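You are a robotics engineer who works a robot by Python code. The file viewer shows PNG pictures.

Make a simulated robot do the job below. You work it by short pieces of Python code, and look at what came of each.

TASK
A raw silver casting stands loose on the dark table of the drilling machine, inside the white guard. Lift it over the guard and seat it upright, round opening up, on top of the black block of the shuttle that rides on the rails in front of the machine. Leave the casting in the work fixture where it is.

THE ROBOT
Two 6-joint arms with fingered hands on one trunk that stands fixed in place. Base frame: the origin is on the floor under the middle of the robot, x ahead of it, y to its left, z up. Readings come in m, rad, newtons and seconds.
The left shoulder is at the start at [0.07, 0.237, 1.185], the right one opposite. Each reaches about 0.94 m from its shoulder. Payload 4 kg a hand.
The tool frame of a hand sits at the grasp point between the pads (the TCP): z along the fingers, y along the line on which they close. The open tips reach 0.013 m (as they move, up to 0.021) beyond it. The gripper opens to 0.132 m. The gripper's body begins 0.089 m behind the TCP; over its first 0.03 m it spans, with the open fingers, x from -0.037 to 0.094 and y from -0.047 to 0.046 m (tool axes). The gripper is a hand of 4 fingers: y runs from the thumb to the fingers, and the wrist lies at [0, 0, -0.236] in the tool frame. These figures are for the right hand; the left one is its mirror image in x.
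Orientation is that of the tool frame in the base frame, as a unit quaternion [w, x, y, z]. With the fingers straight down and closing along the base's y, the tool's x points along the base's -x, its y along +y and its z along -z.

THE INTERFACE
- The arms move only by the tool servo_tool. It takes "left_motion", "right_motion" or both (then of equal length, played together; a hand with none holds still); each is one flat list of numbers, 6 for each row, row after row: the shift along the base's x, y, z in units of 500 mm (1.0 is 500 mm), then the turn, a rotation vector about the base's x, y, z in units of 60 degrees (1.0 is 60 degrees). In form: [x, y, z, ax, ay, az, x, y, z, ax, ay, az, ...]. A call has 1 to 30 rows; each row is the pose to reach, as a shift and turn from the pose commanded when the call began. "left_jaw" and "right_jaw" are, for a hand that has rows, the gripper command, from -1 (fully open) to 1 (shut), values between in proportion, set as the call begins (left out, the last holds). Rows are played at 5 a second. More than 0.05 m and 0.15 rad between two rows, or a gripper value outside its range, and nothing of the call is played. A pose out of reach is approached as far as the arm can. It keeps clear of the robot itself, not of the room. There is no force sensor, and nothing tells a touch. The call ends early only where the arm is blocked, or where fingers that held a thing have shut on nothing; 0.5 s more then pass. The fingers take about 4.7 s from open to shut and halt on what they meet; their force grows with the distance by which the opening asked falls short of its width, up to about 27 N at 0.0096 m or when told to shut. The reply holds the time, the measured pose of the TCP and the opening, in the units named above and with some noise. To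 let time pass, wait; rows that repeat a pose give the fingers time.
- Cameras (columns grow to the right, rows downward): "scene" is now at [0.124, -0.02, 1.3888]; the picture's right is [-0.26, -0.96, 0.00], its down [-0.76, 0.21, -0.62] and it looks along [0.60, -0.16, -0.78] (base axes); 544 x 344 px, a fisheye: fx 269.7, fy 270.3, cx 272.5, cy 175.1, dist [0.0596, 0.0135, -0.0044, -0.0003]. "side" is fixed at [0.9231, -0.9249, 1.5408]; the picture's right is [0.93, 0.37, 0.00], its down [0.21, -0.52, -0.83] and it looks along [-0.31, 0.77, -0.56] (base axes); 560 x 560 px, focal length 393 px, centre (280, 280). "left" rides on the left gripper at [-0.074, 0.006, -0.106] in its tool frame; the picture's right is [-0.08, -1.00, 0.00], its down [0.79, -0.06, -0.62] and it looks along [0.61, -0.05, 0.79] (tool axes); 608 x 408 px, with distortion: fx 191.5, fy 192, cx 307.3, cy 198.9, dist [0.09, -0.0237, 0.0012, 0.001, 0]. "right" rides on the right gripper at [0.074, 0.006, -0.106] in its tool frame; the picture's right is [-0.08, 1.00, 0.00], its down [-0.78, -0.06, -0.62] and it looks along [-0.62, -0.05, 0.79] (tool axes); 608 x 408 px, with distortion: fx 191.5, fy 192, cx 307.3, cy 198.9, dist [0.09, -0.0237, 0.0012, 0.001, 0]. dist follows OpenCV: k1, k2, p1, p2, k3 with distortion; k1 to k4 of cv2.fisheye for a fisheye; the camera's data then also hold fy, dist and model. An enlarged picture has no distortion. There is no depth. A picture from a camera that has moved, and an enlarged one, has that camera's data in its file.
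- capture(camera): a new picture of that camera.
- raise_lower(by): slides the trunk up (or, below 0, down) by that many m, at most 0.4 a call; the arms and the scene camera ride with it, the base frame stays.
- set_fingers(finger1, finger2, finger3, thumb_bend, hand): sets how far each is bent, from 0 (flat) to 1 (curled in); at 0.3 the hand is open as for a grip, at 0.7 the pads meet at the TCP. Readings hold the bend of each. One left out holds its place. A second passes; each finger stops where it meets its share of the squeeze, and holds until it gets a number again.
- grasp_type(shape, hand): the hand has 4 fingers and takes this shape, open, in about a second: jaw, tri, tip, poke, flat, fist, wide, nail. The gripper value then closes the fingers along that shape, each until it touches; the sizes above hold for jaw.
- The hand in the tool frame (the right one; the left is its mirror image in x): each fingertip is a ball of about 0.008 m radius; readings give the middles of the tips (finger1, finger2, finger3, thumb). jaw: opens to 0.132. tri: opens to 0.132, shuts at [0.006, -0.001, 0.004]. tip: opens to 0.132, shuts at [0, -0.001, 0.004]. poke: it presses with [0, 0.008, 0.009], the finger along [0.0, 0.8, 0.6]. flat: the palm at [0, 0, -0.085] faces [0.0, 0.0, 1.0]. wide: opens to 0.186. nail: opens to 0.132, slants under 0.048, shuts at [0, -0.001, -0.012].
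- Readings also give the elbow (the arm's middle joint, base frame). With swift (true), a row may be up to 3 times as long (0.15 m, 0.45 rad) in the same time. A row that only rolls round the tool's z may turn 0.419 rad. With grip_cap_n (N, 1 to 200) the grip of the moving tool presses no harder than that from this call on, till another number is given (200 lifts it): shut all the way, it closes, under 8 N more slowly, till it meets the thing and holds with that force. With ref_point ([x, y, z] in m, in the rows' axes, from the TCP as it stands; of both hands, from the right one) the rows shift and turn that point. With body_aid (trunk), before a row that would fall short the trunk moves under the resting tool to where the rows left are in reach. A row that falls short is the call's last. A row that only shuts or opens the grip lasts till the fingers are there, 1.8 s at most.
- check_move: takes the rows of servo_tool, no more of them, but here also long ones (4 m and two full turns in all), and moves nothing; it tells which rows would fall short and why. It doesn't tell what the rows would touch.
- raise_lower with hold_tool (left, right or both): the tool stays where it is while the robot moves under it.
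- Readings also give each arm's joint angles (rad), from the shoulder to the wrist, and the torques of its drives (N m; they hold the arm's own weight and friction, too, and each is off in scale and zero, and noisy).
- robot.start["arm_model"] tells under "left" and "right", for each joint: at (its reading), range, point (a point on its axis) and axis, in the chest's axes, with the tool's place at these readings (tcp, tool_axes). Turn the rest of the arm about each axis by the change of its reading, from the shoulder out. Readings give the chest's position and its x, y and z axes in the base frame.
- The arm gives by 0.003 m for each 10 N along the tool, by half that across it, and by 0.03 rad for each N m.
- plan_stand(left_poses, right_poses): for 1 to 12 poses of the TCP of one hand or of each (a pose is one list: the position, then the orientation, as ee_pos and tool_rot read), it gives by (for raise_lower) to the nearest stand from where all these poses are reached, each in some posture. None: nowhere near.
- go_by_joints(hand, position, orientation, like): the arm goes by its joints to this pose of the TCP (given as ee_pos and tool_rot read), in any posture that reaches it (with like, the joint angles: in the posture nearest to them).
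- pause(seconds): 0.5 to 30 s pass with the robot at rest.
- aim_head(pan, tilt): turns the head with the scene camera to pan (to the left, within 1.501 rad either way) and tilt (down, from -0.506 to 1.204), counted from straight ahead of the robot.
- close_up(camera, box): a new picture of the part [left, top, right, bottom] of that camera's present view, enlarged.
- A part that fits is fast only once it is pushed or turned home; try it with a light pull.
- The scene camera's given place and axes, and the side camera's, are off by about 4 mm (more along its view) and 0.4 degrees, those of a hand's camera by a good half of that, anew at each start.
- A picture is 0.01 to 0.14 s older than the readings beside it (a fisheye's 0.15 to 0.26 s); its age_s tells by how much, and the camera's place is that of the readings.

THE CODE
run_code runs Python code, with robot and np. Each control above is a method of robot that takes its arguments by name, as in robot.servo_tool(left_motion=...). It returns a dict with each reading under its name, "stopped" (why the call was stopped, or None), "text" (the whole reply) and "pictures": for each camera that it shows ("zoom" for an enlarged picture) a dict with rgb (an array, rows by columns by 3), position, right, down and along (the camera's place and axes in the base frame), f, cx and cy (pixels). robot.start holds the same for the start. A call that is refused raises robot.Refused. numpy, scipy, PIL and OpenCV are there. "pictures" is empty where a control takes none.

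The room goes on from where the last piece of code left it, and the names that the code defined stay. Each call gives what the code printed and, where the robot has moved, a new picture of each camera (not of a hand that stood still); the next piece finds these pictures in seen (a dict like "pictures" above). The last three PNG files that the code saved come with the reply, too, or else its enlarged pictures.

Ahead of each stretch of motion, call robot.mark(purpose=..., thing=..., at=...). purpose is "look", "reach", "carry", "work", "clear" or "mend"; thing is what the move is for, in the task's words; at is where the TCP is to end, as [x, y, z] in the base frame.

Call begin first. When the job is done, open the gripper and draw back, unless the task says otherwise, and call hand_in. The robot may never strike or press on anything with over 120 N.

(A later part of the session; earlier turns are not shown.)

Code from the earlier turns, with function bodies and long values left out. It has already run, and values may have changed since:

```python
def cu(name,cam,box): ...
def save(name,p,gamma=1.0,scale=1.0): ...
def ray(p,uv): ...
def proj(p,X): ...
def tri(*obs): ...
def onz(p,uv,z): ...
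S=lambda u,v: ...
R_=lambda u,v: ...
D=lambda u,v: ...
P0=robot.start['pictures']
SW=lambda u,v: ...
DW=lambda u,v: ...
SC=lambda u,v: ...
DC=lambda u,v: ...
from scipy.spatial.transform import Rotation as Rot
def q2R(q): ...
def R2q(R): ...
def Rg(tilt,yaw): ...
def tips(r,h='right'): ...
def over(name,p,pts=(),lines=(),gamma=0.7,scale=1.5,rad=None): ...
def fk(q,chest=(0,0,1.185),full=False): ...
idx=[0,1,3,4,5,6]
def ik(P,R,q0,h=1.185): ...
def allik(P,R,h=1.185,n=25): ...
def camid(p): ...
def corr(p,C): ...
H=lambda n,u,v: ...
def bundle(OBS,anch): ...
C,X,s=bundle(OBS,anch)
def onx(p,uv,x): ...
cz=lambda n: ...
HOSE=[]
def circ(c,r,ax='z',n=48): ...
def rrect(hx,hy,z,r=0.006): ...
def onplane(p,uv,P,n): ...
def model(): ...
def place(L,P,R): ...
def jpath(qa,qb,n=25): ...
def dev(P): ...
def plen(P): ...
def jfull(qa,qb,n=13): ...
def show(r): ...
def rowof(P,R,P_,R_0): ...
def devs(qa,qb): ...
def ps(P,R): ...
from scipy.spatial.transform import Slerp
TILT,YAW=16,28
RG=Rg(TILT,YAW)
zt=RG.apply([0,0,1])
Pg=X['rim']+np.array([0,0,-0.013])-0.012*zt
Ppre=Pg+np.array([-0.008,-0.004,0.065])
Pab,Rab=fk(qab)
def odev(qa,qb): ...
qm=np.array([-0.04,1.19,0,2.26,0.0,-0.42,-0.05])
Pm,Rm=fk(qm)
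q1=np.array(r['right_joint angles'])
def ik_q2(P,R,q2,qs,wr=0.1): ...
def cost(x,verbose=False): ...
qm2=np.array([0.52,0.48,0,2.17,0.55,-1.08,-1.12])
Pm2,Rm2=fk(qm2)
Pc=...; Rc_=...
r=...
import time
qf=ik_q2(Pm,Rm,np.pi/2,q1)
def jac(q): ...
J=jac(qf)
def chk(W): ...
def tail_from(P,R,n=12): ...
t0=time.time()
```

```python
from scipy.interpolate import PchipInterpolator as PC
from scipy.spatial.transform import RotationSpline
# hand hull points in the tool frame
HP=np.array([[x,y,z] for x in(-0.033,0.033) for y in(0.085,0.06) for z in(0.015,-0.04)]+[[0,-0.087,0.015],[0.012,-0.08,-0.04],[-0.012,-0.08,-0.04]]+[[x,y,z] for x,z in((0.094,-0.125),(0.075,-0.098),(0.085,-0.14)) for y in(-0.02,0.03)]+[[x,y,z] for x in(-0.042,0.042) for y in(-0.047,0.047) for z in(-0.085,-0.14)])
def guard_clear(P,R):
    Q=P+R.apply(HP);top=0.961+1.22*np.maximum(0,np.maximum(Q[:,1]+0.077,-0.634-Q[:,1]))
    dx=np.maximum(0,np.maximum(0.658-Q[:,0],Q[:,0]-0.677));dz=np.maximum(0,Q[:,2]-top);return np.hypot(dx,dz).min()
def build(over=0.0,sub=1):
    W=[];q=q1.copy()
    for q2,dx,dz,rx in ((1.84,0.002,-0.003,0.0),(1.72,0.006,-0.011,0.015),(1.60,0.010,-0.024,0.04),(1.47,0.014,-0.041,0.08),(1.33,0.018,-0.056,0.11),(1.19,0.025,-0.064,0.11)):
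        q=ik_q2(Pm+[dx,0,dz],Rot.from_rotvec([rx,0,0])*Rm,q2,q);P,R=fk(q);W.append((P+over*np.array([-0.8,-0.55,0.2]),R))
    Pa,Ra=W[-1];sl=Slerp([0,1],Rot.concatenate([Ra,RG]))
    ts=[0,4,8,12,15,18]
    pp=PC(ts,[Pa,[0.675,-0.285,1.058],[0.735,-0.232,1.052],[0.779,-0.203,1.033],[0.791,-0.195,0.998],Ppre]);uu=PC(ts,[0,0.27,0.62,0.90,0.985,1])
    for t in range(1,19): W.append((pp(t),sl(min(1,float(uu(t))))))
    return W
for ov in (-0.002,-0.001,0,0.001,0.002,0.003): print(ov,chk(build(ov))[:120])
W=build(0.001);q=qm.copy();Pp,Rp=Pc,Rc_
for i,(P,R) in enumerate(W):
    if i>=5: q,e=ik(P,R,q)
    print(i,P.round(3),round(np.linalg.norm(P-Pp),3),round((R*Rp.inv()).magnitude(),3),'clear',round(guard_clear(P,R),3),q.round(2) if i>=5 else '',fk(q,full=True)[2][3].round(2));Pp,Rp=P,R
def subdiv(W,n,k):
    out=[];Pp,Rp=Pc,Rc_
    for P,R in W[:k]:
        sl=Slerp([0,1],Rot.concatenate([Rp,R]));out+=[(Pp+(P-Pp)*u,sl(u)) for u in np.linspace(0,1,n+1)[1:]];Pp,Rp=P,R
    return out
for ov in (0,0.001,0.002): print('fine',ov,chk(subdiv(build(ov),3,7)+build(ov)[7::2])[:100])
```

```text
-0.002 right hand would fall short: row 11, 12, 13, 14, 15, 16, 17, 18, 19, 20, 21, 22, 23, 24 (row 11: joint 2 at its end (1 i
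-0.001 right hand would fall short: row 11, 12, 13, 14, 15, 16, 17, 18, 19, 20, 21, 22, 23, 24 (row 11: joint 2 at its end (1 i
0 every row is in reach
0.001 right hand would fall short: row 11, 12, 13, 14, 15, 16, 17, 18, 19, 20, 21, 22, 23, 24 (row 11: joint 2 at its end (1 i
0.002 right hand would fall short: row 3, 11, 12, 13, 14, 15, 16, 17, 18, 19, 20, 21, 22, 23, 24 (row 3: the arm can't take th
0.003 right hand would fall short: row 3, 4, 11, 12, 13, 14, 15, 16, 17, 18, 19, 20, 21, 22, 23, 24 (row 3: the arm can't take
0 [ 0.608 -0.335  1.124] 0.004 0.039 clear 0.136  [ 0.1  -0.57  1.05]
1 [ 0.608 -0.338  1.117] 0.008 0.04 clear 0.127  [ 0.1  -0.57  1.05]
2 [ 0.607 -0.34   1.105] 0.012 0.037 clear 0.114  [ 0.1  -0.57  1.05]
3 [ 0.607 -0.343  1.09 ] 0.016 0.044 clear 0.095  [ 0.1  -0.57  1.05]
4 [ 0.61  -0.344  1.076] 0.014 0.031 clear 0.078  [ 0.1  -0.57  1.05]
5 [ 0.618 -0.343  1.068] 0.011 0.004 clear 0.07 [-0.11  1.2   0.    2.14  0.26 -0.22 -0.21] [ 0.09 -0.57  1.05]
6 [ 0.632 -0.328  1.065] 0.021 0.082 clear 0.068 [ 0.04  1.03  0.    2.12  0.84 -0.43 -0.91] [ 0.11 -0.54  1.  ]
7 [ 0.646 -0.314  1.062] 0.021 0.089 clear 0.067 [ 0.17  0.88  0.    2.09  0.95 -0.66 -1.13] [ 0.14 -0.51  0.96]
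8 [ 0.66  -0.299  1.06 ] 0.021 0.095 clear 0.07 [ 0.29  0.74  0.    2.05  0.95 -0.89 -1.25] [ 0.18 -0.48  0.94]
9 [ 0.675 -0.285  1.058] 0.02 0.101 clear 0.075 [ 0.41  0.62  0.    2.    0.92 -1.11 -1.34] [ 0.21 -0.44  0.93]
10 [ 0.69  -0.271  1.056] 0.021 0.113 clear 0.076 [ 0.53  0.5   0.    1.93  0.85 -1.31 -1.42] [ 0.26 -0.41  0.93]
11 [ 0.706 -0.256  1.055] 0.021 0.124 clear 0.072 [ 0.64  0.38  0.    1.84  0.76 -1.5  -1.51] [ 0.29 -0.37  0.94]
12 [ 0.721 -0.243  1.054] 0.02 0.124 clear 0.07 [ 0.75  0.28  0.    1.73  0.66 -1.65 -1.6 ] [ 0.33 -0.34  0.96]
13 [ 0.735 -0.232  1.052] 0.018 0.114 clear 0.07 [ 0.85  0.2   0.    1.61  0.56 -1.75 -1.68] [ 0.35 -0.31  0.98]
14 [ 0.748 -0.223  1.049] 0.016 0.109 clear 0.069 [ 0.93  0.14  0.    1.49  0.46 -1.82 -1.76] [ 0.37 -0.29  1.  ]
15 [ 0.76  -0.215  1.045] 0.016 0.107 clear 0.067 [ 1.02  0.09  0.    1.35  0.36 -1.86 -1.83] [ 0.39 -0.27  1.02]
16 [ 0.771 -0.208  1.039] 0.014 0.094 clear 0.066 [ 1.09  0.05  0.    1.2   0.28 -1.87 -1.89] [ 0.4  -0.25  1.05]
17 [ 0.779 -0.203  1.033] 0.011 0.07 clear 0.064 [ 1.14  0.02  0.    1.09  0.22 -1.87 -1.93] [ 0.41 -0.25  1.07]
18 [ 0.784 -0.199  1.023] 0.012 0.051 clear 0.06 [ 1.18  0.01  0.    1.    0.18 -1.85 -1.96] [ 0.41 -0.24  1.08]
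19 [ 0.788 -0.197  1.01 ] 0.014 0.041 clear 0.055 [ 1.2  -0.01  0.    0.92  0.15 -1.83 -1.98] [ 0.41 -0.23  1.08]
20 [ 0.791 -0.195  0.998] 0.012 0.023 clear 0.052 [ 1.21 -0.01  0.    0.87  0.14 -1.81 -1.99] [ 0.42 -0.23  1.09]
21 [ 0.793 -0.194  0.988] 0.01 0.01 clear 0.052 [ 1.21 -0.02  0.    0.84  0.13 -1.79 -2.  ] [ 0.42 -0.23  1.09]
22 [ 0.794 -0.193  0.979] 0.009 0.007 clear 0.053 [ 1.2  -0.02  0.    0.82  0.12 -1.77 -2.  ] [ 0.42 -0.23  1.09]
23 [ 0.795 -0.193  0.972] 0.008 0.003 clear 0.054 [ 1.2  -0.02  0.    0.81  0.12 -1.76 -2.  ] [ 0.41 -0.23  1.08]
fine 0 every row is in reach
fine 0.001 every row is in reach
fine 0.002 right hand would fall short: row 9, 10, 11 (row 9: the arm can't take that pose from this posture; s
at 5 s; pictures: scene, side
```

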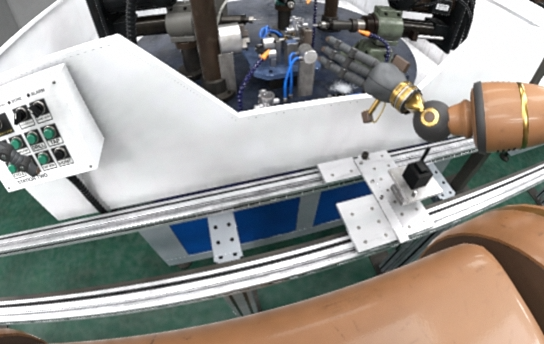

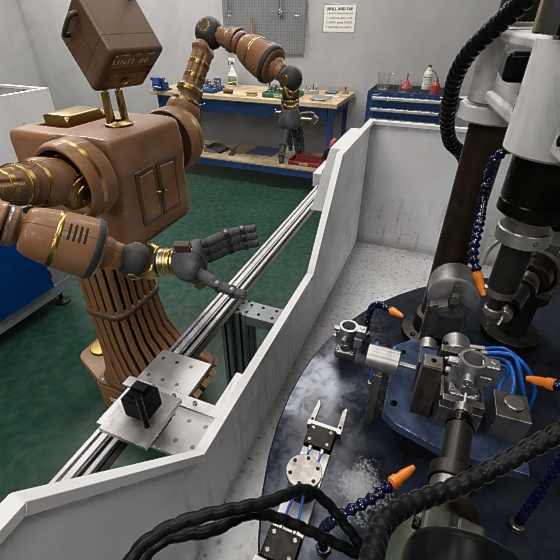

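```python
def build(spec,over=0.0):
    W=[];q=q1.copy()
    for q2,dx,dz,rx in spec:
        q=ik_q2(Pm+[dx,0,dz],Rot.from_rotvec([rx,0,0])*Rm,q2,q);P,R=fk(q);W.append((P+over*np.array([-0.8,-0.55,0.2]),R))
    Pa,Ra=W[-1];sl=Slerp([0,1],Rot.concatenate([Ra,RG]))
    ts=[0,4,8,12,15,18]
    pp=PC(ts,[Pa,[0.672,-0.285,1.06],[0.735,-0.232,1.052],[0.779,-0.203,1.033],[0.791,-0.195,0.998],Ppre]);uu=PC(ts,[0,0.29,0.62,0.90,0.985,1])
    for t in range(1,19): W.append((pp(t),sl(min(1,float(uu(t))))))
    return W
specs={'A':((1.8,0.002,0,0),(1.62,0.004,-0.004,0.02),(1.50,0.006,-0.03,0.15),(1.33,0.010,-0.055,0.28)),
'B':((1.8,0.002,0,0),(1.58,0.004,-0.002,0.0),(1.52,0.006,-0.025,0.13),(1.42,0.008,-0.048,0.26),(1.25,0.014,-0.06,0.32)),
'C':((1.8,0.002,0,0),(1.57,0.004,-0.0,0.0),(1.43,0.006,-0.035,0.14),(1.25,0.012,-0.06,0.25)),
'D':((1.8,0.002,0,0),(1.62,0.004,-0.0,0.0),(1.57,0.005,-0.015,0.1),(1.5,0.006,-0.04,0.24),(1.35,0.010,-0.06,0.38))}
for k,sp in specs.items():
    n=len(sp);out=[]
    for ov in (-0.003,-0.002,-0.001,-0.0005,0,0.0005,0.001,0.0015,0.002):
        W=build(sp,ov);a=chk(W);b=chk(subdiv(W,2,n+1)+W[n+1::2]);c=chk(subdiv(W,4,n)+W[n::2])
        out.append((ov,''.join('Y' if t.startswith('every') else ('s' if "can't take" in t else 'n') for t in (a,b,c))))
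    print(k,out)
```

```text
A [(-0.003, 'nnn'), (-0.002, 'nnn'), (-0.001, 'nnn'), (-0.0005, 'nnn'), (0, 'sns'), (0.0005, 'sss'), (0.001, 'ssn'), (0.0015, 'sss'), (0.002, 'sss')]
B [(-0.003, 'nnn'), (-0.002, 'nnn'), (-0.001, 'nnn'), (-0.0005, 'snn'), (0, 'sss'), (0.0005, 'sss'), (0.001, 'sss'), (0.0015, 'sss'), (0.002, 'sss')]
C [(-0.003, 'nnn'), (-0.002, 'nnn'), (-0.001, 'nnn'), (-0.0005, 'nnn'), (0, 'sns'), (0.0005, 'sss'), (0.001, 'sss'), (0.0015, 'sss'), (0.002, 'sss')]
D [(-0.003, 'nnn'), (-0.002, 'nnn'), (-0.001, 'nnn'), (-0.0005, 'nns'), (0, 'sss'), (0.0005, 'sns'), (0.001, 'sns'), (0.0015, 'sss'), (0.002, 'sss')]
at 5 s; pictures: scene, side
```

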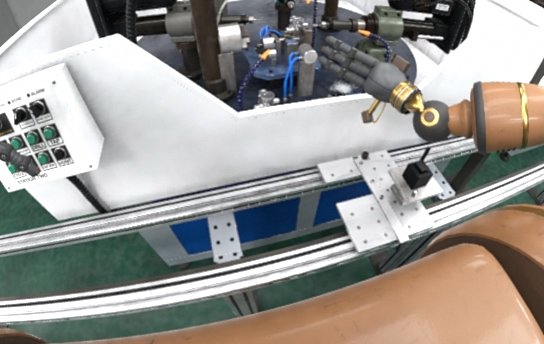

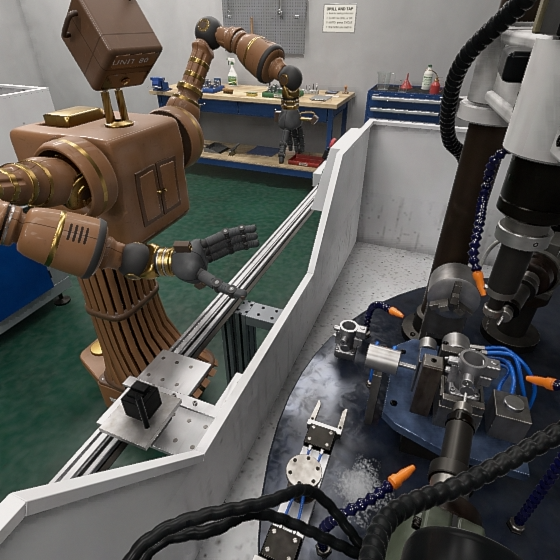

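```python
for k in 'AC':
    for ov in (0,0.001): print(k,ov,chk(build(specs[k],ov))[:230])
    q=q1.copy()
    for q2,dx,dz,rx in specs[k]:
        q=ik_q2(Pm+[dx,0,dz],Rot.from_rotvec([rx,0,0])*Rm,q2,q);print(q.round(2))
def build2(qs,over=0.0):
    W=[(fk(q)[0]+over*np.array([-0.8,-0.55,0.2]),fk(q)[1]) for q in qs]
    Pa,Ra=W[-1];sl=Slerp([0,1],Rot.concatenate([Ra,RG]))
    ts=[0,4,8,12,15,18]
    pp=PC(ts,[Pa,[0.672,-0.285,1.07],[0.735,-0.232,1.054],[0.779,-0.203,1.033],[0.791,-0.195,0.998],Ppre]);uu=PC(ts,[0,0.29,0.62,0.90,0.985,1])
    for t in range(1,19): W.append((pp(t),sl(min(1,float(uu(t))))))
    return W
e2=np.eye(7)[1]
def code(t):
    if t.startswith('every'): return 'Y'
    return ('s' if "can't take" in t else 'n') if 'another posture' in t else 'y'
qh=ik_q2(Pm,Rm,1.78,q1)
for ds in ((0,0.14,0.28),(0,0,0.14,0.28),(0,0.07,0.2),(0,0.14),(0,0.14,0.28,0.42)):
    qs=[qh]+[qf-d*e2 for d in ds];n=len(qs);out=[]
    for ov in (-0.002,-0.001,-0.0005,0,0.0005,0.001,0.0015,0.002,0.003):
        W=build2(qs,ov);out.append((ov,''.join(code(chk(w)) for w in (W,subdiv(W,2,n+1)+W[n+1::2],subdiv(W,4,n)+W[n::4]))))
    print(ds,out)
```

```text
A 0 right hand would fall short: row 5, 6, 7 (row 5: the arm can't take that pose from this posture; short by 0.021 m and 0.087 rad; another posture of the arm reaches the last pose; with body_aid the robot looks for a place from whic
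A 0.001 right hand would fall short: row 5, 6, 7 (row 5: the arm can't take that pose from this posture; short by 0.021 m and 0.087 rad; another posture of the arm reaches the last pose; with body_aid the robot looks for a place from whic
[-0.33  1.8   0.    2.25 -0.78 -0.61  1.15]
[-0.24  1.62  0.    2.24 -0.66 -0.44  0.93]
[-0.24  1.5   0.    2.22 -0.64 -0.37  0.94]
[-0.2   1.33  0.    2.19 -0.44 -0.27  0.72]
C 0 right hand would fall short: row 5 (row 5: the arm can't take that pose from this posture; short by 0.018 m and 0.087 rad; another posture of the arm reaches the last pose; with body_aid the robot looks for a place from which the 
C 0.001 right hand would fall short: row 5, 6 (row 5: the arm can't take that pose from this posture; short by 0.02 m and 0.087 rad; another posture of the arm reaches the last pose; with body_aid the robot looks for a place from which th
[-0.33  1.8   0.    2.25 -0.78 -0.61  1.15]
[-0.2   1.57  0.    2.24 -0.55 -0.41  0.78]
[-0.21  1.43  0.    2.21 -0.54 -0.33  0.77]
[-0.17  1.25  0.    2.17 -0.22 -0.24  0.42]
(0, 0.14, 0.28) [(-0.002, 'nnn'), (-0.001, 'nnn'), (-0.0005, 'Ynn'), (0, 'YYY'), (0.0005, 'YYY'), (0.001, 'YYY'), (0.0015, 'YYY'), (0.002, 'YYs'), (0.003, 'sss')]
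(0, 0, 0.14, 0.28) [(-0.002, 'nnn'), (-0.001, 'nnn'), (-0.0005, 'YnY'), (0, 'YYY'), (0.0005, 'YYY'), (0.001, 'YYY'), (0.0015, 'YYs'), (0.002, 'Yss'), (0.003, 'sss')]
(0, 0.07, 0.2) [(-0.002, 'nnn'), (-0.001, 'nnn'), (-0.0005, 'Ynn'), (0, 'YYY'), (0.0005, 'YYY'), (0.001, 'YYY'), (0.0015, 'sYY'), (0.002, 'sss'), (0.003, 'sss')]
(0, 0.14) [(-0.002, 'nnn'), (-0.001, 'nnn'), (-0.0005, 'Ynn'), (0, 'YYY'), (0.0005, 'YYY'), (0.001, 'YYY'), (0.0015, 'YYn'), (0.002, 'nYs'), (0.003, 'sss')]
(0, 0.14, 0.28, 0.42) [(-0.002, 'nnn'), (-0.001, 'nnn'), (-0.0005, 'Ynn'), (0, 'YYY'), (0.0005, 'YYY'), (0.001, 'YYY'), (0.0015, 'YYY'), (0.002, 'YYs'), (0.003, 'sss')]
at 5 s; pictures: scene, side
```

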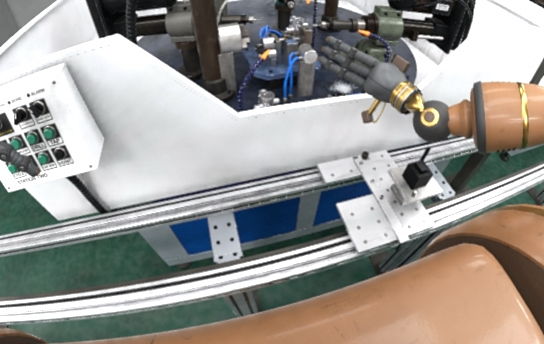

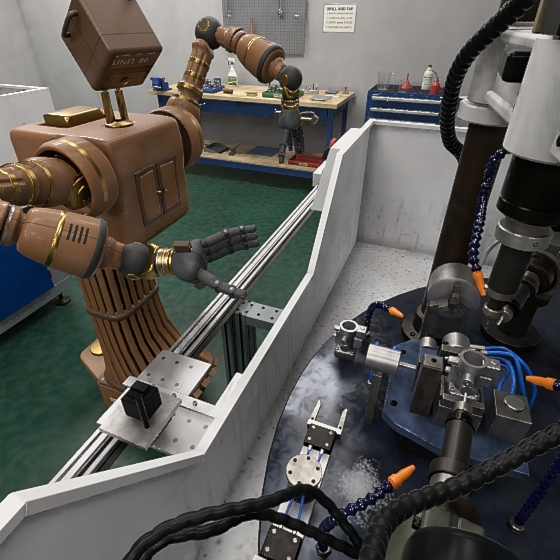

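```python
W=build2([qh]+[qf-d*e2 for d in (0,0.14,0.28)],0.0008)
q=qf-0.28*e2;Pp,Rp=Pc,Rc_;ok=True
for i,(P,R) in enumerate(W):
    if i>=4:
        sl=Slerp([0,1],Rot.concatenate([Rp,R]))
        for u in (0.25,0.5,0.75,1): q,e=ik(Pp+(P-Pp)*u,sl(u),q)
    g=guard_clear(P,R);ok&=g>0.045
    if i<10: print(i,P.round(3),round(np.linalg.norm(P-Pp),3),round((R*Rp.inv()).magnitude(),3),'clear',round(g,3),q.round(2),fk(q,full=True)[2][3].round(2))
    ok&=fk(q,full=True)[2][3][2]>0.915
    Pp,Rp=P,R
def play(W,**kw):
    global Pc,Rc_,r
    rows=[float(a) for a in sum([rowof(P,R,Pc,Rc_) for P,R in W],[])]
    r=robot.servo_tool(right_motion=rows,**kw)
    Pm_,Rm_=np.array(r['right_ee_pos']),q2R(r['right_tool_rot'])
    if r['stopped'] is None and np.linalg.norm(Pm_-W[-1][0])<0.008: Pc,Rc_=np.array(W[-1][0]),W[-1][1]
    else: Pc,Rc_=Pm_,Rm_;print('NOT AT GOAL');print(r['text'][-500:])
    show(r);print('err mm',((Pm_-W[-1][0])*1000).round(1),'deg',np.degrees((Rm_*W[-1][1].inv()).as_rotvec()).round(2));return r
print(ok,chk(W))
if ok:
    robot.mark(purpose='reach',thing='raw silver casting',at=Pg.round(4).tolist())
    play(W,right_jaw=-0.2)
```

```text
0 [ 0.606 -0.335  1.127] 0.005 0.039 clear 0.139 [-0.21  1.29  0.    2.25 -0.56 -0.44  0.78] [ 0.08 -0.58  1.08]
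1 [ 0.605 -0.336  1.127] 0.002 0.016 clear 0.139 [-0.21  1.29  0.    2.25 -0.56 -0.44  0.78] [ 0.08 -0.58  1.08]
2 [ 0.602 -0.342  1.113] 0.016 0.14 clear 0.116 [-0.21  1.29  0.    2.25 -0.56 -0.44  0.78] [ 0.08 -0.58  1.08]
3 [ 0.598 -0.347  1.098] 0.016 0.14 clear 0.094 [-0.21  1.29  0.    2.25 -0.56 -0.44  0.78] [ 0.08 -0.58  1.08]
4 [ 0.618 -0.33   1.09 ] 0.027 0.108 clear 0.084 [-0.03  1.06  0.    2.22  0.23 -0.4  -0.17] [ 0.09 -0.55  1.01]
5 [ 0.637 -0.315  1.082] 0.026 0.112 clear 0.079 [ 0.11  0.89  0.    2.17  0.65 -0.58 -0.72] [ 0.13 -0.51  0.96]
6 [ 0.655 -0.3    1.076] 0.025 0.116 clear 0.075 [ 0.24  0.74  0.    2.12  0.79 -0.8  -0.99] [ 0.16 -0.48  0.94]
7 [ 0.672 -0.285  1.07 ] 0.023 0.12 clear 0.077 [ 0.36  0.62  0.    2.06  0.82 -1.02 -1.16] [ 0.2  -0.44  0.92]
8 [ 0.689 -0.27   1.065] 0.023 0.127 clear 0.083 [ 0.49  0.5   0.    1.98  0.79 -1.23 -1.29] [ 0.24 -0.41  0.92]
9 [ 0.706 -0.256  1.062] 0.022 0.134 clear 0.083 [ 0.6   0.39  0.    1.89  0.73 -1.42 -1.4 ] [ 0.28 -0.37  0.93]
True every row is in reach
stopped None t 10.5
right_ee_pos [0.7949, -0.1921, 0.97]
right_tool_rot [0.135, -0.24, 0.961, 0.035]
right_width 0.0783
right_bend [0.46, 0.46, 0.46, 0.46]
right_fingertips [[0.0236, 0.047, 0.0052], [-0.0003, 0.0472, 0.0053], [-0.0231, 0.0475, 0.0049], [-0.0004, -0.049, 0.0036]]
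right_joint angles [1.192, -0.021, 0.0, 0.815, 0.122, -1.756, -2.004]
right_joint torques [27.15, 0.9, -0.02, 7.53, 0.09, 0.14, -0.03]
right_elbow [0.4174, -0.2296, 1.0799]
chest position [0.0005, 0.0005, 1.1855]
left_ee_pos [0.4358, 0.3692, 1.1313]
err mm [-0.1  1.  -1.6] deg [0.14 0.04 0.06]
at 10 s; pictures: scene, right, side
```

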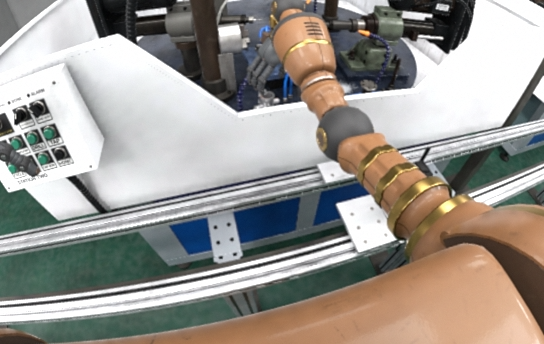

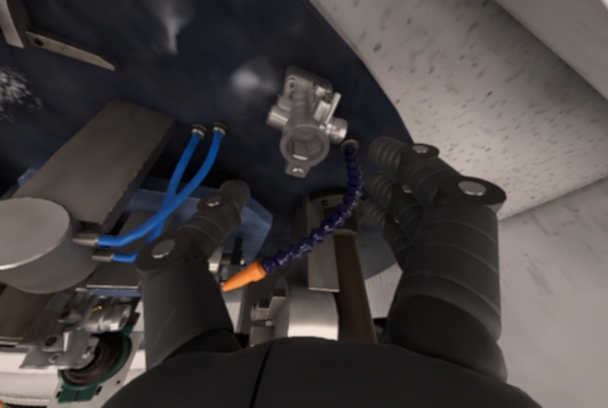

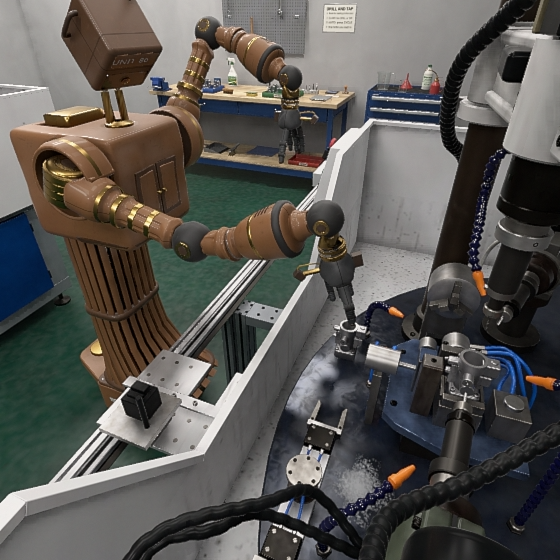

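```python
def model():
    return [circ((0,0,0),0.0222),circ((0,0,0),0.017),rrect(0.0255,0.0255,-0.088),circ((-0.004,-0.036,-0.0244),0.0085,'y'),circ((0.033,0.005,-0.0006),0.005)]
RC0=Rot.from_euler('z',3,degrees=True)
cu('r_pre','right',[250,58,370,185]);cu('side_pre','side',[305,270,400,365]);cu('scene_pre','scene',[230,45,300,115])
ML=place(model(),X['rim'],RC0)
over('a',cz('r_pre'),lines=ML,scale=2);over('b',cz('side_pre'),tips(r),ML,rad=0.008);over('c',cz('scene_pre'),tips(r),ML,rad=0.008,gamma=0.9)
```

```text
r_pre {'position': array([ 0.7035, -0.2352,  1.0514]), 'right': array([-0.4027,  0.9149,  0.0253]), 'down': array([0.5467, 0.2183, 0.8085]), 'along': array([ 0.7342,  0.3395, -0.588 ]), 'f': 643.7, 'cx': 295.3, 'cy': 455.7, 'age_s': 0.026, 'rgb': (410, 608, 3)}
side_pre {'position': array([ 0.9231, -0.9249,  1.5408]), 'right': array([0.9272, 0.3746, 0.    ]), 'down': array([ 0.2104, -0.5207, -0.8274]), 'along': array([-0.31  ,  0.7672, -0.5616]), 'f': 2314.5, 'cx': -147.4, 'cy': 58.9, 'age_s': 0.029, 'rgb': (560, 560, 3)}
scene_pre {'position': array([ 0.1241, -0.02  ,  1.3891]), 'right': array([-2.625e-01, -9.649e-01,  1.000e-04]), 'down': array([-0.7559,  0.2055, -0.6216]), 'along': array([ 0.5998, -0.1633, -0.7833]), 'f': 1862.1, 'cx': 328.0, 'cy': 963.4, 'age_s': 0.202, 'rgb': (544, 544, 3)}
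at 10 s; pictures: a.png, b.png, c.png
```

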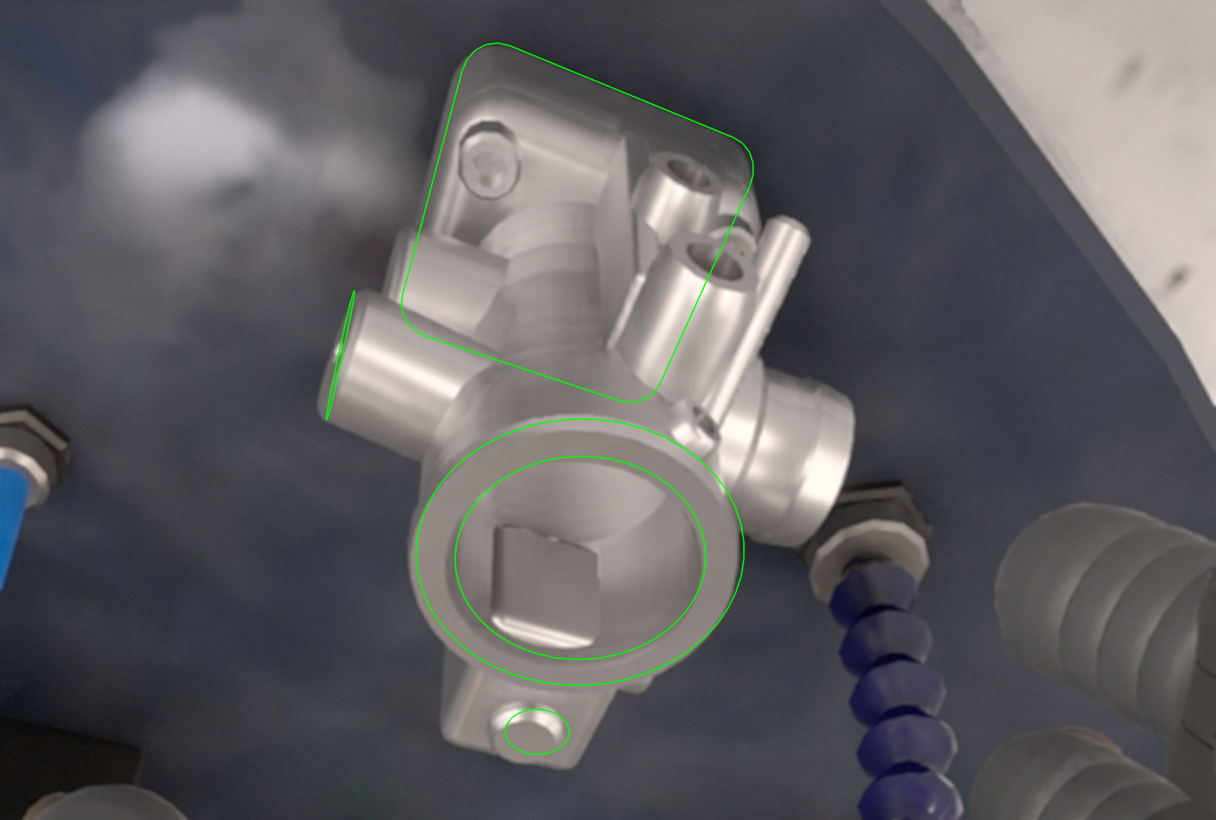

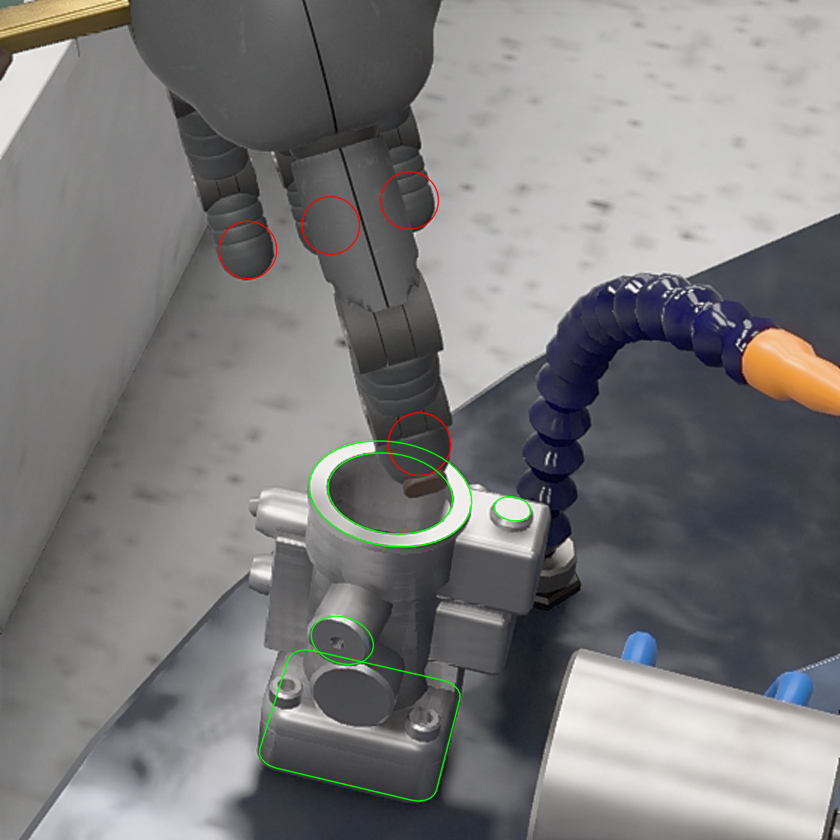

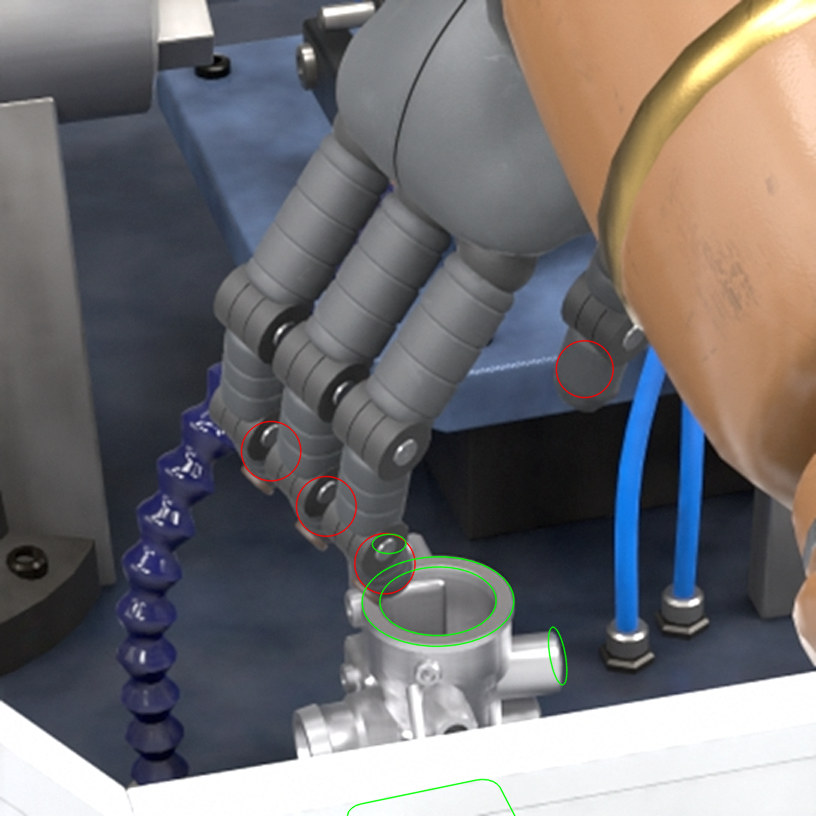

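```python
Pg=X['rim']+np.array([0,0,-0.0125])-0.005*zt+np.array([0.0004,-0.0008,0.0015])
robot.mark(purpose='reach',thing='raw silver casting',at=Pg.round(4).tolist())
Ps=Pc.copy()
W=[(np.r_[(Ps+(Pg-Ps)*a)[:2],(Ps+(Pg-Ps)*b)[2]],RG) for a,b in ((0.25,0.18),(0.6,0.48),(0.88,0.76),(1,0.94),(1,1))]
print([round(guard_clear(*w),3) for w in W],chk(W))
play(W)
if r['stopped'] is None and np.linalg.norm(np.array(r['right_ee_pos'])-Pg)<0.004:
    play([(Pg,RG)],right_jaw=1,grip_cap_n=20)
cu('r_g','right',[215,90,405,290]);cu('side_g','side',[305,285,400,380]);cu('scene_g','scene',[230,55,300,125])
over('a',cz('r_g'),lines=ML,scale=2);over('b',cz('side_g'),tips(r),ML,rad=0.008);over('c',cz('scene_g'),tips(r),ML,rad=0.008,gamma=0.9)
```

```text
[np.float64(0.051), np.float64(0.047), np.float64(0.04), np.float64(0.032), np.float64(0.03)] every row is in reach
stopped None t 12.3
right_ee_pos [0.804, -0.1897, 0.9016]
right_tool_rot [0.135, -0.24, 0.961, 0.035]
right_width 0.0783
right_bend [0.46, 0.46, 0.46, 0.46]
right_fingertips [[0.0236, 0.047, 0.0052], [-0.0003, 0.0472, 0.0053], [-0.0231, 0.0475, 0.0049], [-0.0004, -0.049, 0.0036]]
right_joint angles [1.15, -0.026, 0.0, 0.696, 0.117, -1.595, -2.021]
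right_joint torques [27.83, 0.39, 0.14, 7.58, 0.14, 0.14, -0.07]
right_elbow [0.4073, -0.2285, 1.0677]
chest position [0.0005, 0.0005, 1.1855]
left_ee_pos [0.4359, 0.3692, 1.1313]
err mm [-1.1 -0.7 -0.3] deg [0.14 0.04 0.06]
stopped None t 15.3
right_ee_pos [0.8041, -0.1897, 0.9013]
right_tool_rot [0.135, -0.24, 0.961, 0.035]
right_width 0.037
right_bend [0.55, 0.6, 0.66, 0.58]
right_fingertips [[0.0235, 0.0326, 0.0045], [-0.0002, 0.0246, 0.0051], [-0.0235, 0.0147, 0.0057], [0.0003, -0.0285, 0.0029]]
right_joint angles [1.15, -0.024, 0.0, 0.695, 0.117, -1.593, -2.021]
right_joint torques [28.27, 0.64, 0.06, 7.6, 0.2, 0.11, -0.04]
right_elbow [0.4073, -0.2285, 1.0677]
chest position [0.0007, 0.0004, 1.1855]
left_ee_pos [0.436, 0.3691, 1.1312]
err mm [-1.  -0.7 -0.6] deg [0.14 0.04 0.06]
r_g {'position': array([ 0.7126, -0.2328,  0.9828]), 'right': array([-0.4018,  0.9154,  0.0231]), 'down': array([0.5445, 0.2186, 0.8098]), 'along': array([ 0.7362,  0.338 , -0.5863]), 'f': 401.9, 'cx': 298.9, 'cy': 222.5, 'age_s': 0.044, 'rgb': (410, 608, 3)}
side_g {'position': array([ 0.9231, -0.9249,  1.5408]), 'right': array([0.9272, 0.3746, 0.    ]), 'down': array([ 0.2104, -0.5207, -0.8274]), 'along': array([-0.31  ,  0.7672, -0.5616]), 'f': 2314.5, 'cx': -147.4, 'cy': -29.5, 'age_s': 0.014, 'rgb': (560, 560, 3)}
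scene_g {'position': array([ 0.1243, -0.02  ,  1.389 ]), 'right': array([-2.625e-01, -9.649e-01,  2.000e-04]), 'down': array([-0.756 ,  0.2055, -0.6215]), 'along': array([ 0.5997, -0.1633, -0.7834]), 'f': 1903.5, 'cx': 328.4, 'cy': 900.1, 'age_s': 0.221, 'rgb': (544, 544, 3)}
at 15 s; pictures: scene, right, side, a.png, b.png, c.png
```

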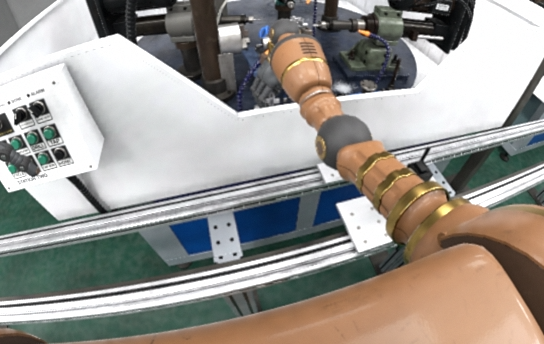

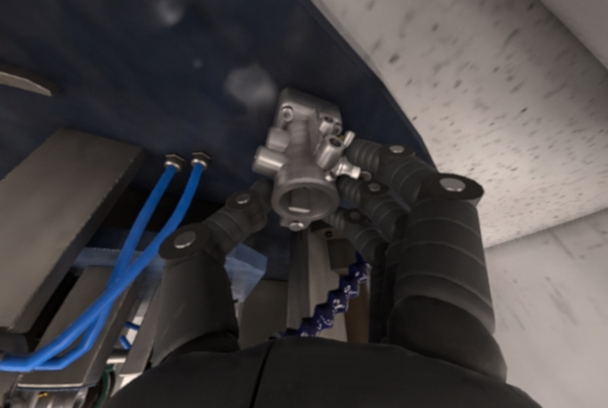

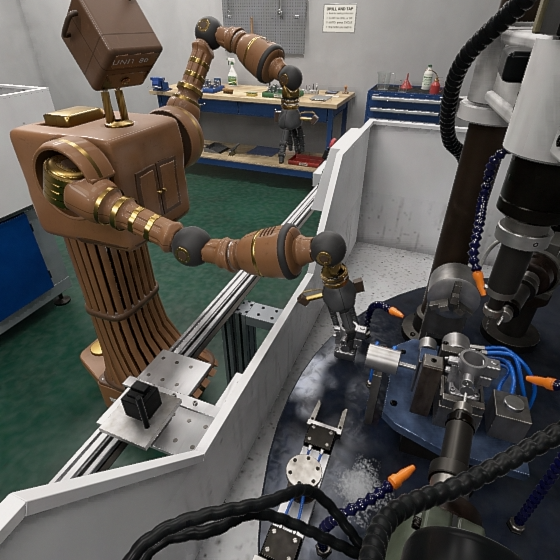

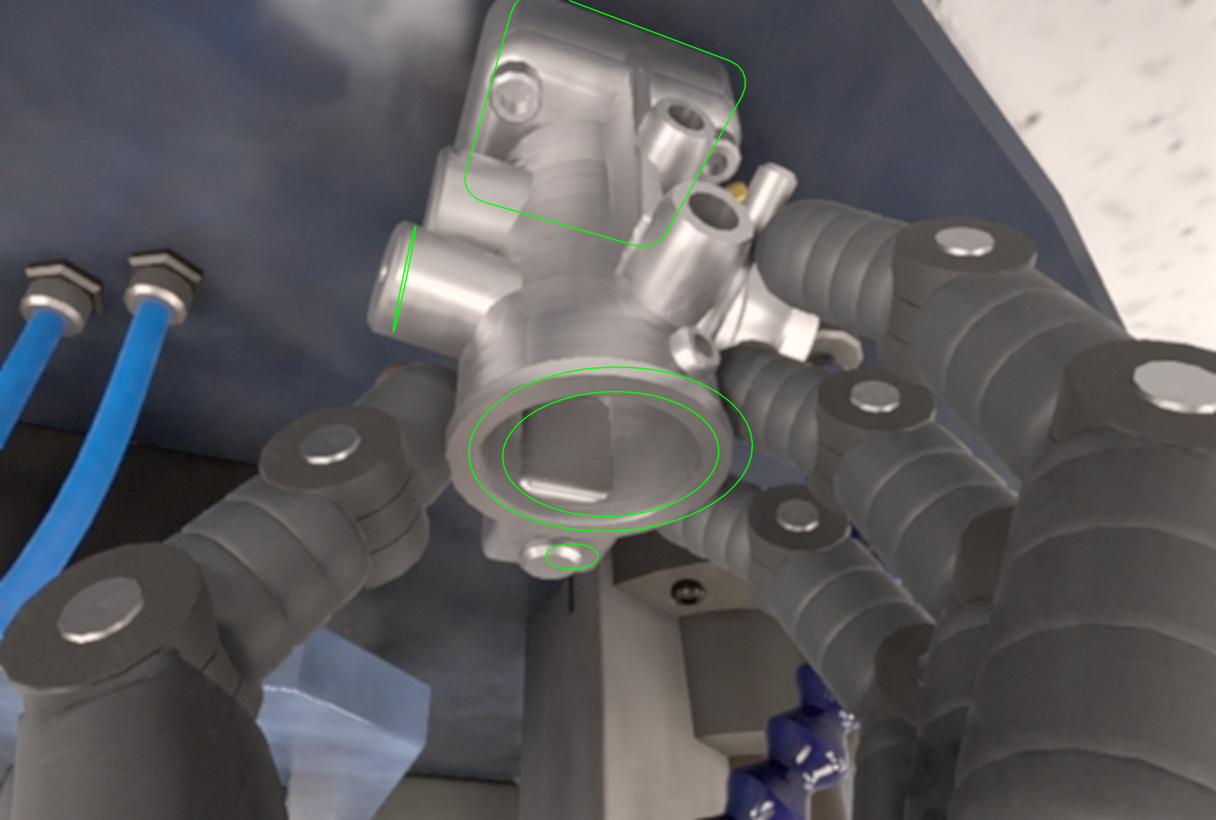

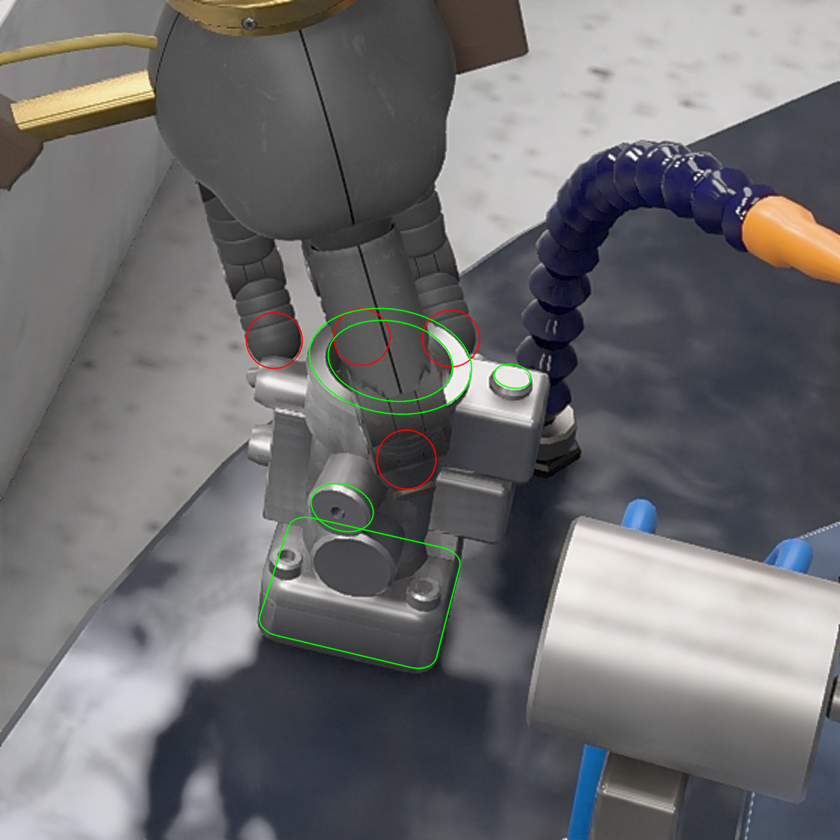

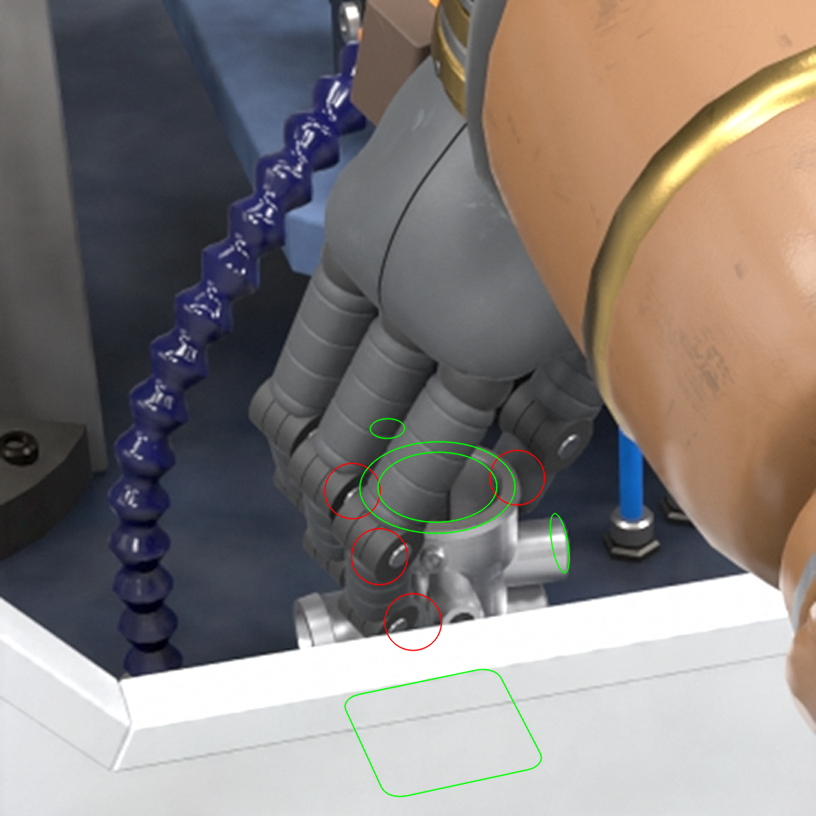

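```python
BC=(X['A']+X['B']+X['C']+X['D'])/4;print('block',BC,'step centre',(X['s++']+X['l--'])/2)
RP=Rg(TILT,25);Pp_=BC+np.array([-0.001,-0.001,0.0815])
for h in (1.405,1.435,1.45):
    q=np.array(r['right_joint angles']);print(h)
    Pl=Pg+[0,0,h-1.185]
    for P,R in [(Pl+(Pp_+[0,0,0.06]-Pl)*np.array([u,u,u**2]),RP) for u in np.linspace(0,1,9)]+[(Pp_+[0,0,0.025],RP),(Pp_,RP),(Pp_+[0,0,0.05],RP),(Pp_+[0.01,0.04,0.11],RP),(Pp_+[0.02,0.09,0.16],RP)]:
        q,e=ik(P,R,q,h);print('  ',P.round(3),q.round(2),round(e,4),fk(q,(0,0,h),True)[2][3].round(2))
lug=X['rim']+RC0.apply([0.044,0.017,0]);print([round(np.linalg.norm((H_-lug)[:2]),3) for H_ in HOSE])
```

```text
block [ 0.43765211 -0.52479989  0.87186378] step centre [ 0.43801128 -0.52467684  0.88377056]
1.405
   [ 0.805 -0.189  1.122] [ 1.15 -0.03  0.    0.7   0.1  -1.59 -1.97] 0.0 [ 0.41 -0.23  1.29]
   [ 0.759 -0.231  1.12 ] [ 0.95  0.04  0.    1.08  0.15 -1.78 -1.99] 0.0 [ 0.38 -0.25  1.22]
   [ 0.713 -0.273  1.115] [ 0.81  0.14  0.    1.32  0.24 -1.89 -1.99] 0.0 [ 0.35 -0.29  1.18]
   [ 0.667 -0.315  1.107] [ 0.69  0.26  0.    1.51  0.38 -1.94 -1.96] 0.0 [ 0.31 -0.33  1.16]
   [ 0.621 -0.357  1.095] [ 0.55  0.42  0.    1.65  0.56 -1.94 -1.91] 0.0 [ 0.27 -0.38  1.14]
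   [ 0.575 -0.4    1.079] [ 0.4   0.63  0.    1.76  0.77 -1.85 -1.84] 0.0 [ 0.21 -0.45  1.15]
   [ 0.529 -0.442  1.061] [ 0.19  0.88  0.    1.83  1.   -1.65 -1.78] 0.0 [ 0.14 -0.51  1.19]
   [ 0.483 -0.484  1.039] [-0.12  1.23  0.    1.86  1.26 -1.28 -1.74] 0.0 [ 0.09 -0.57  1.28]
   [ 0.437 -0.526  1.013] [-0.48  1.57  0.    1.79  1.53 -0.87 -1.8 ] 0.0194 [ 0.1  -0.6   1.39]
   [ 0.437 -0.526  0.978] [-0.57  1.57  0.    1.79  1.51 -0.75 -1.8 ] 0.0042 [ 0.1  -0.6   1.39]
   [ 0.437 -0.526  0.953] [-0.42  1.33  0.    1.76  1.34 -0.93 -1.86] 0.0 [ 0.06 -0.58  1.31]
   [ 0.437 -0.526  1.003] [-0.5   1.57  0.    1.79  1.53 -0.83 -1.8 ] 0.0153 [ 0.1  -0.6   1.39]
   [ 0.447 -0.486  1.063] [-0.33  1.57  0.    1.92  1.48 -1.02 -1.65] 0.0215 [ 0.1 -0.6  1.4]
   [ 0.457 -0.436  1.113] [-0.19  1.57  0.    2.07  1.46 -1.15 -1.49] 0.0104 [ 0.1 -0.6  1.4]
1.435
   [ 0.805 -0.189  1.152] [ 1.15 -0.03  0.    0.7   0.1  -1.59 -1.97] 0.0 [ 0.41 -0.23  1.32]
   [ 0.759 -0.231  1.15 ] [ 0.95  0.04  0.    1.08  0.15 -1.78 -1.99] 0.0 [ 0.38 -0.25  1.25]
   [ 0.713 -0.273  1.143] [ 0.81  0.14  0.    1.32  0.24 -1.88 -1.99] 0.0 [ 0.35 -0.29  1.21]
   [ 0.667 -0.315  1.132] [ 0.68  0.26  0.    1.51  0.38 -1.94 -1.97] 0.0 [ 0.31 -0.33  1.19]
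   [ 0.621 -0.357  1.117] [ 0.54  0.42  0.    1.65  0.56 -1.92 -1.92] 0.0 [ 0.27 -0.38  1.17]
   [ 0.575 -0.4    1.098] [ 0.38  0.62  0.    1.75  0.76 -1.83 -1.85] 0.0 [ 0.21 -0.44  1.18]
   [ 0.529 -0.442  1.074] [ 0.17  0.86  0.    1.81  0.97 -1.63 -1.8 ] 0.0 [ 0.14 -0.51  1.21]
   [ 0.483 -0.484  1.046] [-0.11  1.15  0.    1.83  1.19 -1.3  -1.78] 0.0 [ 0.08 -0.56  1.29]
   [ 0.437 -0.526  1.013] [-0.56  1.57  0.    1.79  1.51 -0.76 -1.8 ] 0.0066 [ 0.1  -0.6   1.42]
   [ 0.437 -0.526  0.978] [-0.4   1.29  0.    1.75  1.31 -0.95 -1.87] 0.0 [ 0.06 -0.58  1.33]
   [ 0.437 -0.526  0.953] [-0.33  1.15  0.    1.7   1.22 -1.03 -1.93] 0.0 [ 0.05 -0.56  1.29]
   [ 0.437 -0.526  1.003] [-0.59  1.57  0.    1.78  1.51 -0.73 -1.8 ] 0.0018 [ 0.1  -0.6   1.42]
   [ 0.447 -0.486  1.063] [-0.42  1.57  0.    1.91  1.45 -0.92 -1.65] 0.0126 [ 0.1  -0.6   1.42]
   [ 0.457 -0.436  1.113] [-0.28  1.57  0.    2.06  1.41 -1.06 -1.49] 0.0052 [ 0.1  -0.6   1.43]
1.45
   [ 0.805 -0.189  1.167] [ 1.15 -0.03  0.    0.7   0.1  -1.59 -1.97] 0.0 [ 0.41 -0.23  1.33]
   [ 0.759 -0.231  1.164] [ 0.95  0.04  0.    1.08  0.15 -1.78 -1.99] 0.0 [ 0.38 -0.25  1.27]
   [ 0.713 -0.273  1.157] [ 0.81  0.14  0.    1.32  0.24 -1.88 -1.99] 0.0 [ 0.35 -0.29  1.23]
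   [ 0.667 -0.315  1.145] [ 0.68  0.26  0.    1.5   0.38 -1.93 -1.97] 0.0 [ 0.31 -0.33  1.2 ]
   [ 0.621 -0.357  1.129] [ 0.54  0.42  0.    1.64  0.55 -1.91 -1.92] 0.0 [ 0.26 -0.38  1.19]
   [ 0.575 -0.4    1.107] [ 0.37  0.61  0.    1.74  0.75 -1.82 -1.86] 0.0 [ 0.21 -0.44  1.19]
   [ 0.529 -0.442  1.081] [ 0.17  0.85  0.    1.8   0.96 -1.61 -1.81] 0.0 [ 0.14 -0.5   1.22]
   [ 0.483 -0.484  1.049] [-0.11  1.11  0.    1.82  1.16 -1.3  -1.8 ] 0.0 [ 0.08 -0.56  1.29]
   [ 0.437 -0.526  1.013] [-0.54  1.5   0.    1.78  1.46 -0.78 -1.81] 0.0 [ 0.08 -0.59  1.41]
   [ 0.437 -0.526  0.978] [-0.36  1.2   0.    1.72  1.25 -1.01 -1.9 ] 0.0 [ 0.05 -0.57  1.32]
   [ 0.437 -0.526  0.953] [-0.3   1.09  0.    1.67  1.17 -1.05 -1.96] 0.0 [ 0.05 -0.55  1.28]
   [ 0.437 -0.526  1.003] [-0.45  1.37  0.    1.76  1.36 -0.9  -1.84] 0.0 [ 0.07 -0.59  1.37]
   [ 0.447 -0.486  1.063] [-0.46  1.57  0.    1.91  1.43 -0.87 -1.65] 0.0073 [ 0.1  -0.6   1.44]
   [ 0.457 -0.436  1.113] [-0.32  1.57  0.    2.06  1.39 -1.01 -1.49] 0.0018 [ 0.1  -0.6   1.44]
[np.float64(0.064), np.float64(0.065), np.float64(0.063), np.float64(0.058), np.float64(0.052), np.float64(0.044), np.float64(0.035), np.float64(0.027), np.float64(0.021), np.float64(0.02), np.float64(0.029), np.float64(0.041), np.float64(0.044)]
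at 15 s; pictures: none, as the robot has not moved
```

```python
robot.mark(purpose='carry',thing='raw silver casting',at=Pp_.round(4).tolist())
r_before=r
r=robot.raise_lower(by=0.267);show(r)
Hh=r['chest position'][2];Pc=Pc+[0,0,0.267];print(Pc,r['trunk travel left (down, up)'])
cu('r_l','right',[215,70,405,270]);
u=proj(P0['side'],np.array(r['right_ee_pos'])+[0,0,-0.035])[0];cu('side_l2','side',[int(u[0]-46),int(u[1]-46),int(u[0]+47),int(u[1]+47)])
d=np.array(r['right_ee_pos'])-np.array(r_before['right_ee_pos'])
ML2=place(model(),X['rim']+d,RC0)
over('a',cz('r_l'),lines=ML2,scale=2);over('b',cz('side_l2'),tips(r),ML2,rad=0.008)
```

```text
stopped None t 19.1
right_ee_pos [0.8045, -0.19, 1.1689]
right_tool_rot [0.135, -0.24, 0.961, 0.035]
right_width 0.0372
right_bend [0.55, 0.6, 0.66, 0.58]
right_fingertips [[0.0235, 0.0326, 0.0045], [-0.0002, 0.0246, 0.0051], [-0.0235, 0.0147, 0.0057], [0.0003, -0.0285, 0.0029]]
right_joint angles [1.15, -0.026, 0.0, 0.696, 0.117, -1.597, -2.021]
right_joint torques [29.27, -0.16, 0.47, 8.57, 0.15, 0.19, -0.01]
right_elbow [0.4095, -0.2269, 1.3348]
chest position [0.0009, -0.0003, 1.4519]
left_ee_pos [0.4348, 0.3699, 1.3992]
[ 0.80511775 -0.1890223   1.16888885] [-0.934, 0.006]
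r_l {'position': array([ 0.7123, -0.2313,  1.2492]), 'right': array([-0.4042,  0.9143,  0.0245]), 'down': array([0.5475, 0.2205, 0.8073]), 'along': array([ 0.7327,  0.3398, -0.5896]), 'f': 403.0, 'cx': 298.8, 'cy': 262.1, 'age_s': 0.041, 'rgb': (410, 608, 3)}
side_l2 {'position': array([ 0.9231, -0.9249,  1.5408]), 'right': array([0.9272, 0.3746, 0.    ]), 'down': array([ 0.2104, -0.5207, -0.8274]), 'along': array([-0.31  ,  0.7672, -0.5616]), 'f': 2364.2, 'cx': -192.7, 'cy': 481.7, 'age_s': 0.045, 'rgb': (560, 560, 3)}
at 19 s; pictures: scene, right, left, side, a.png, b.png
```

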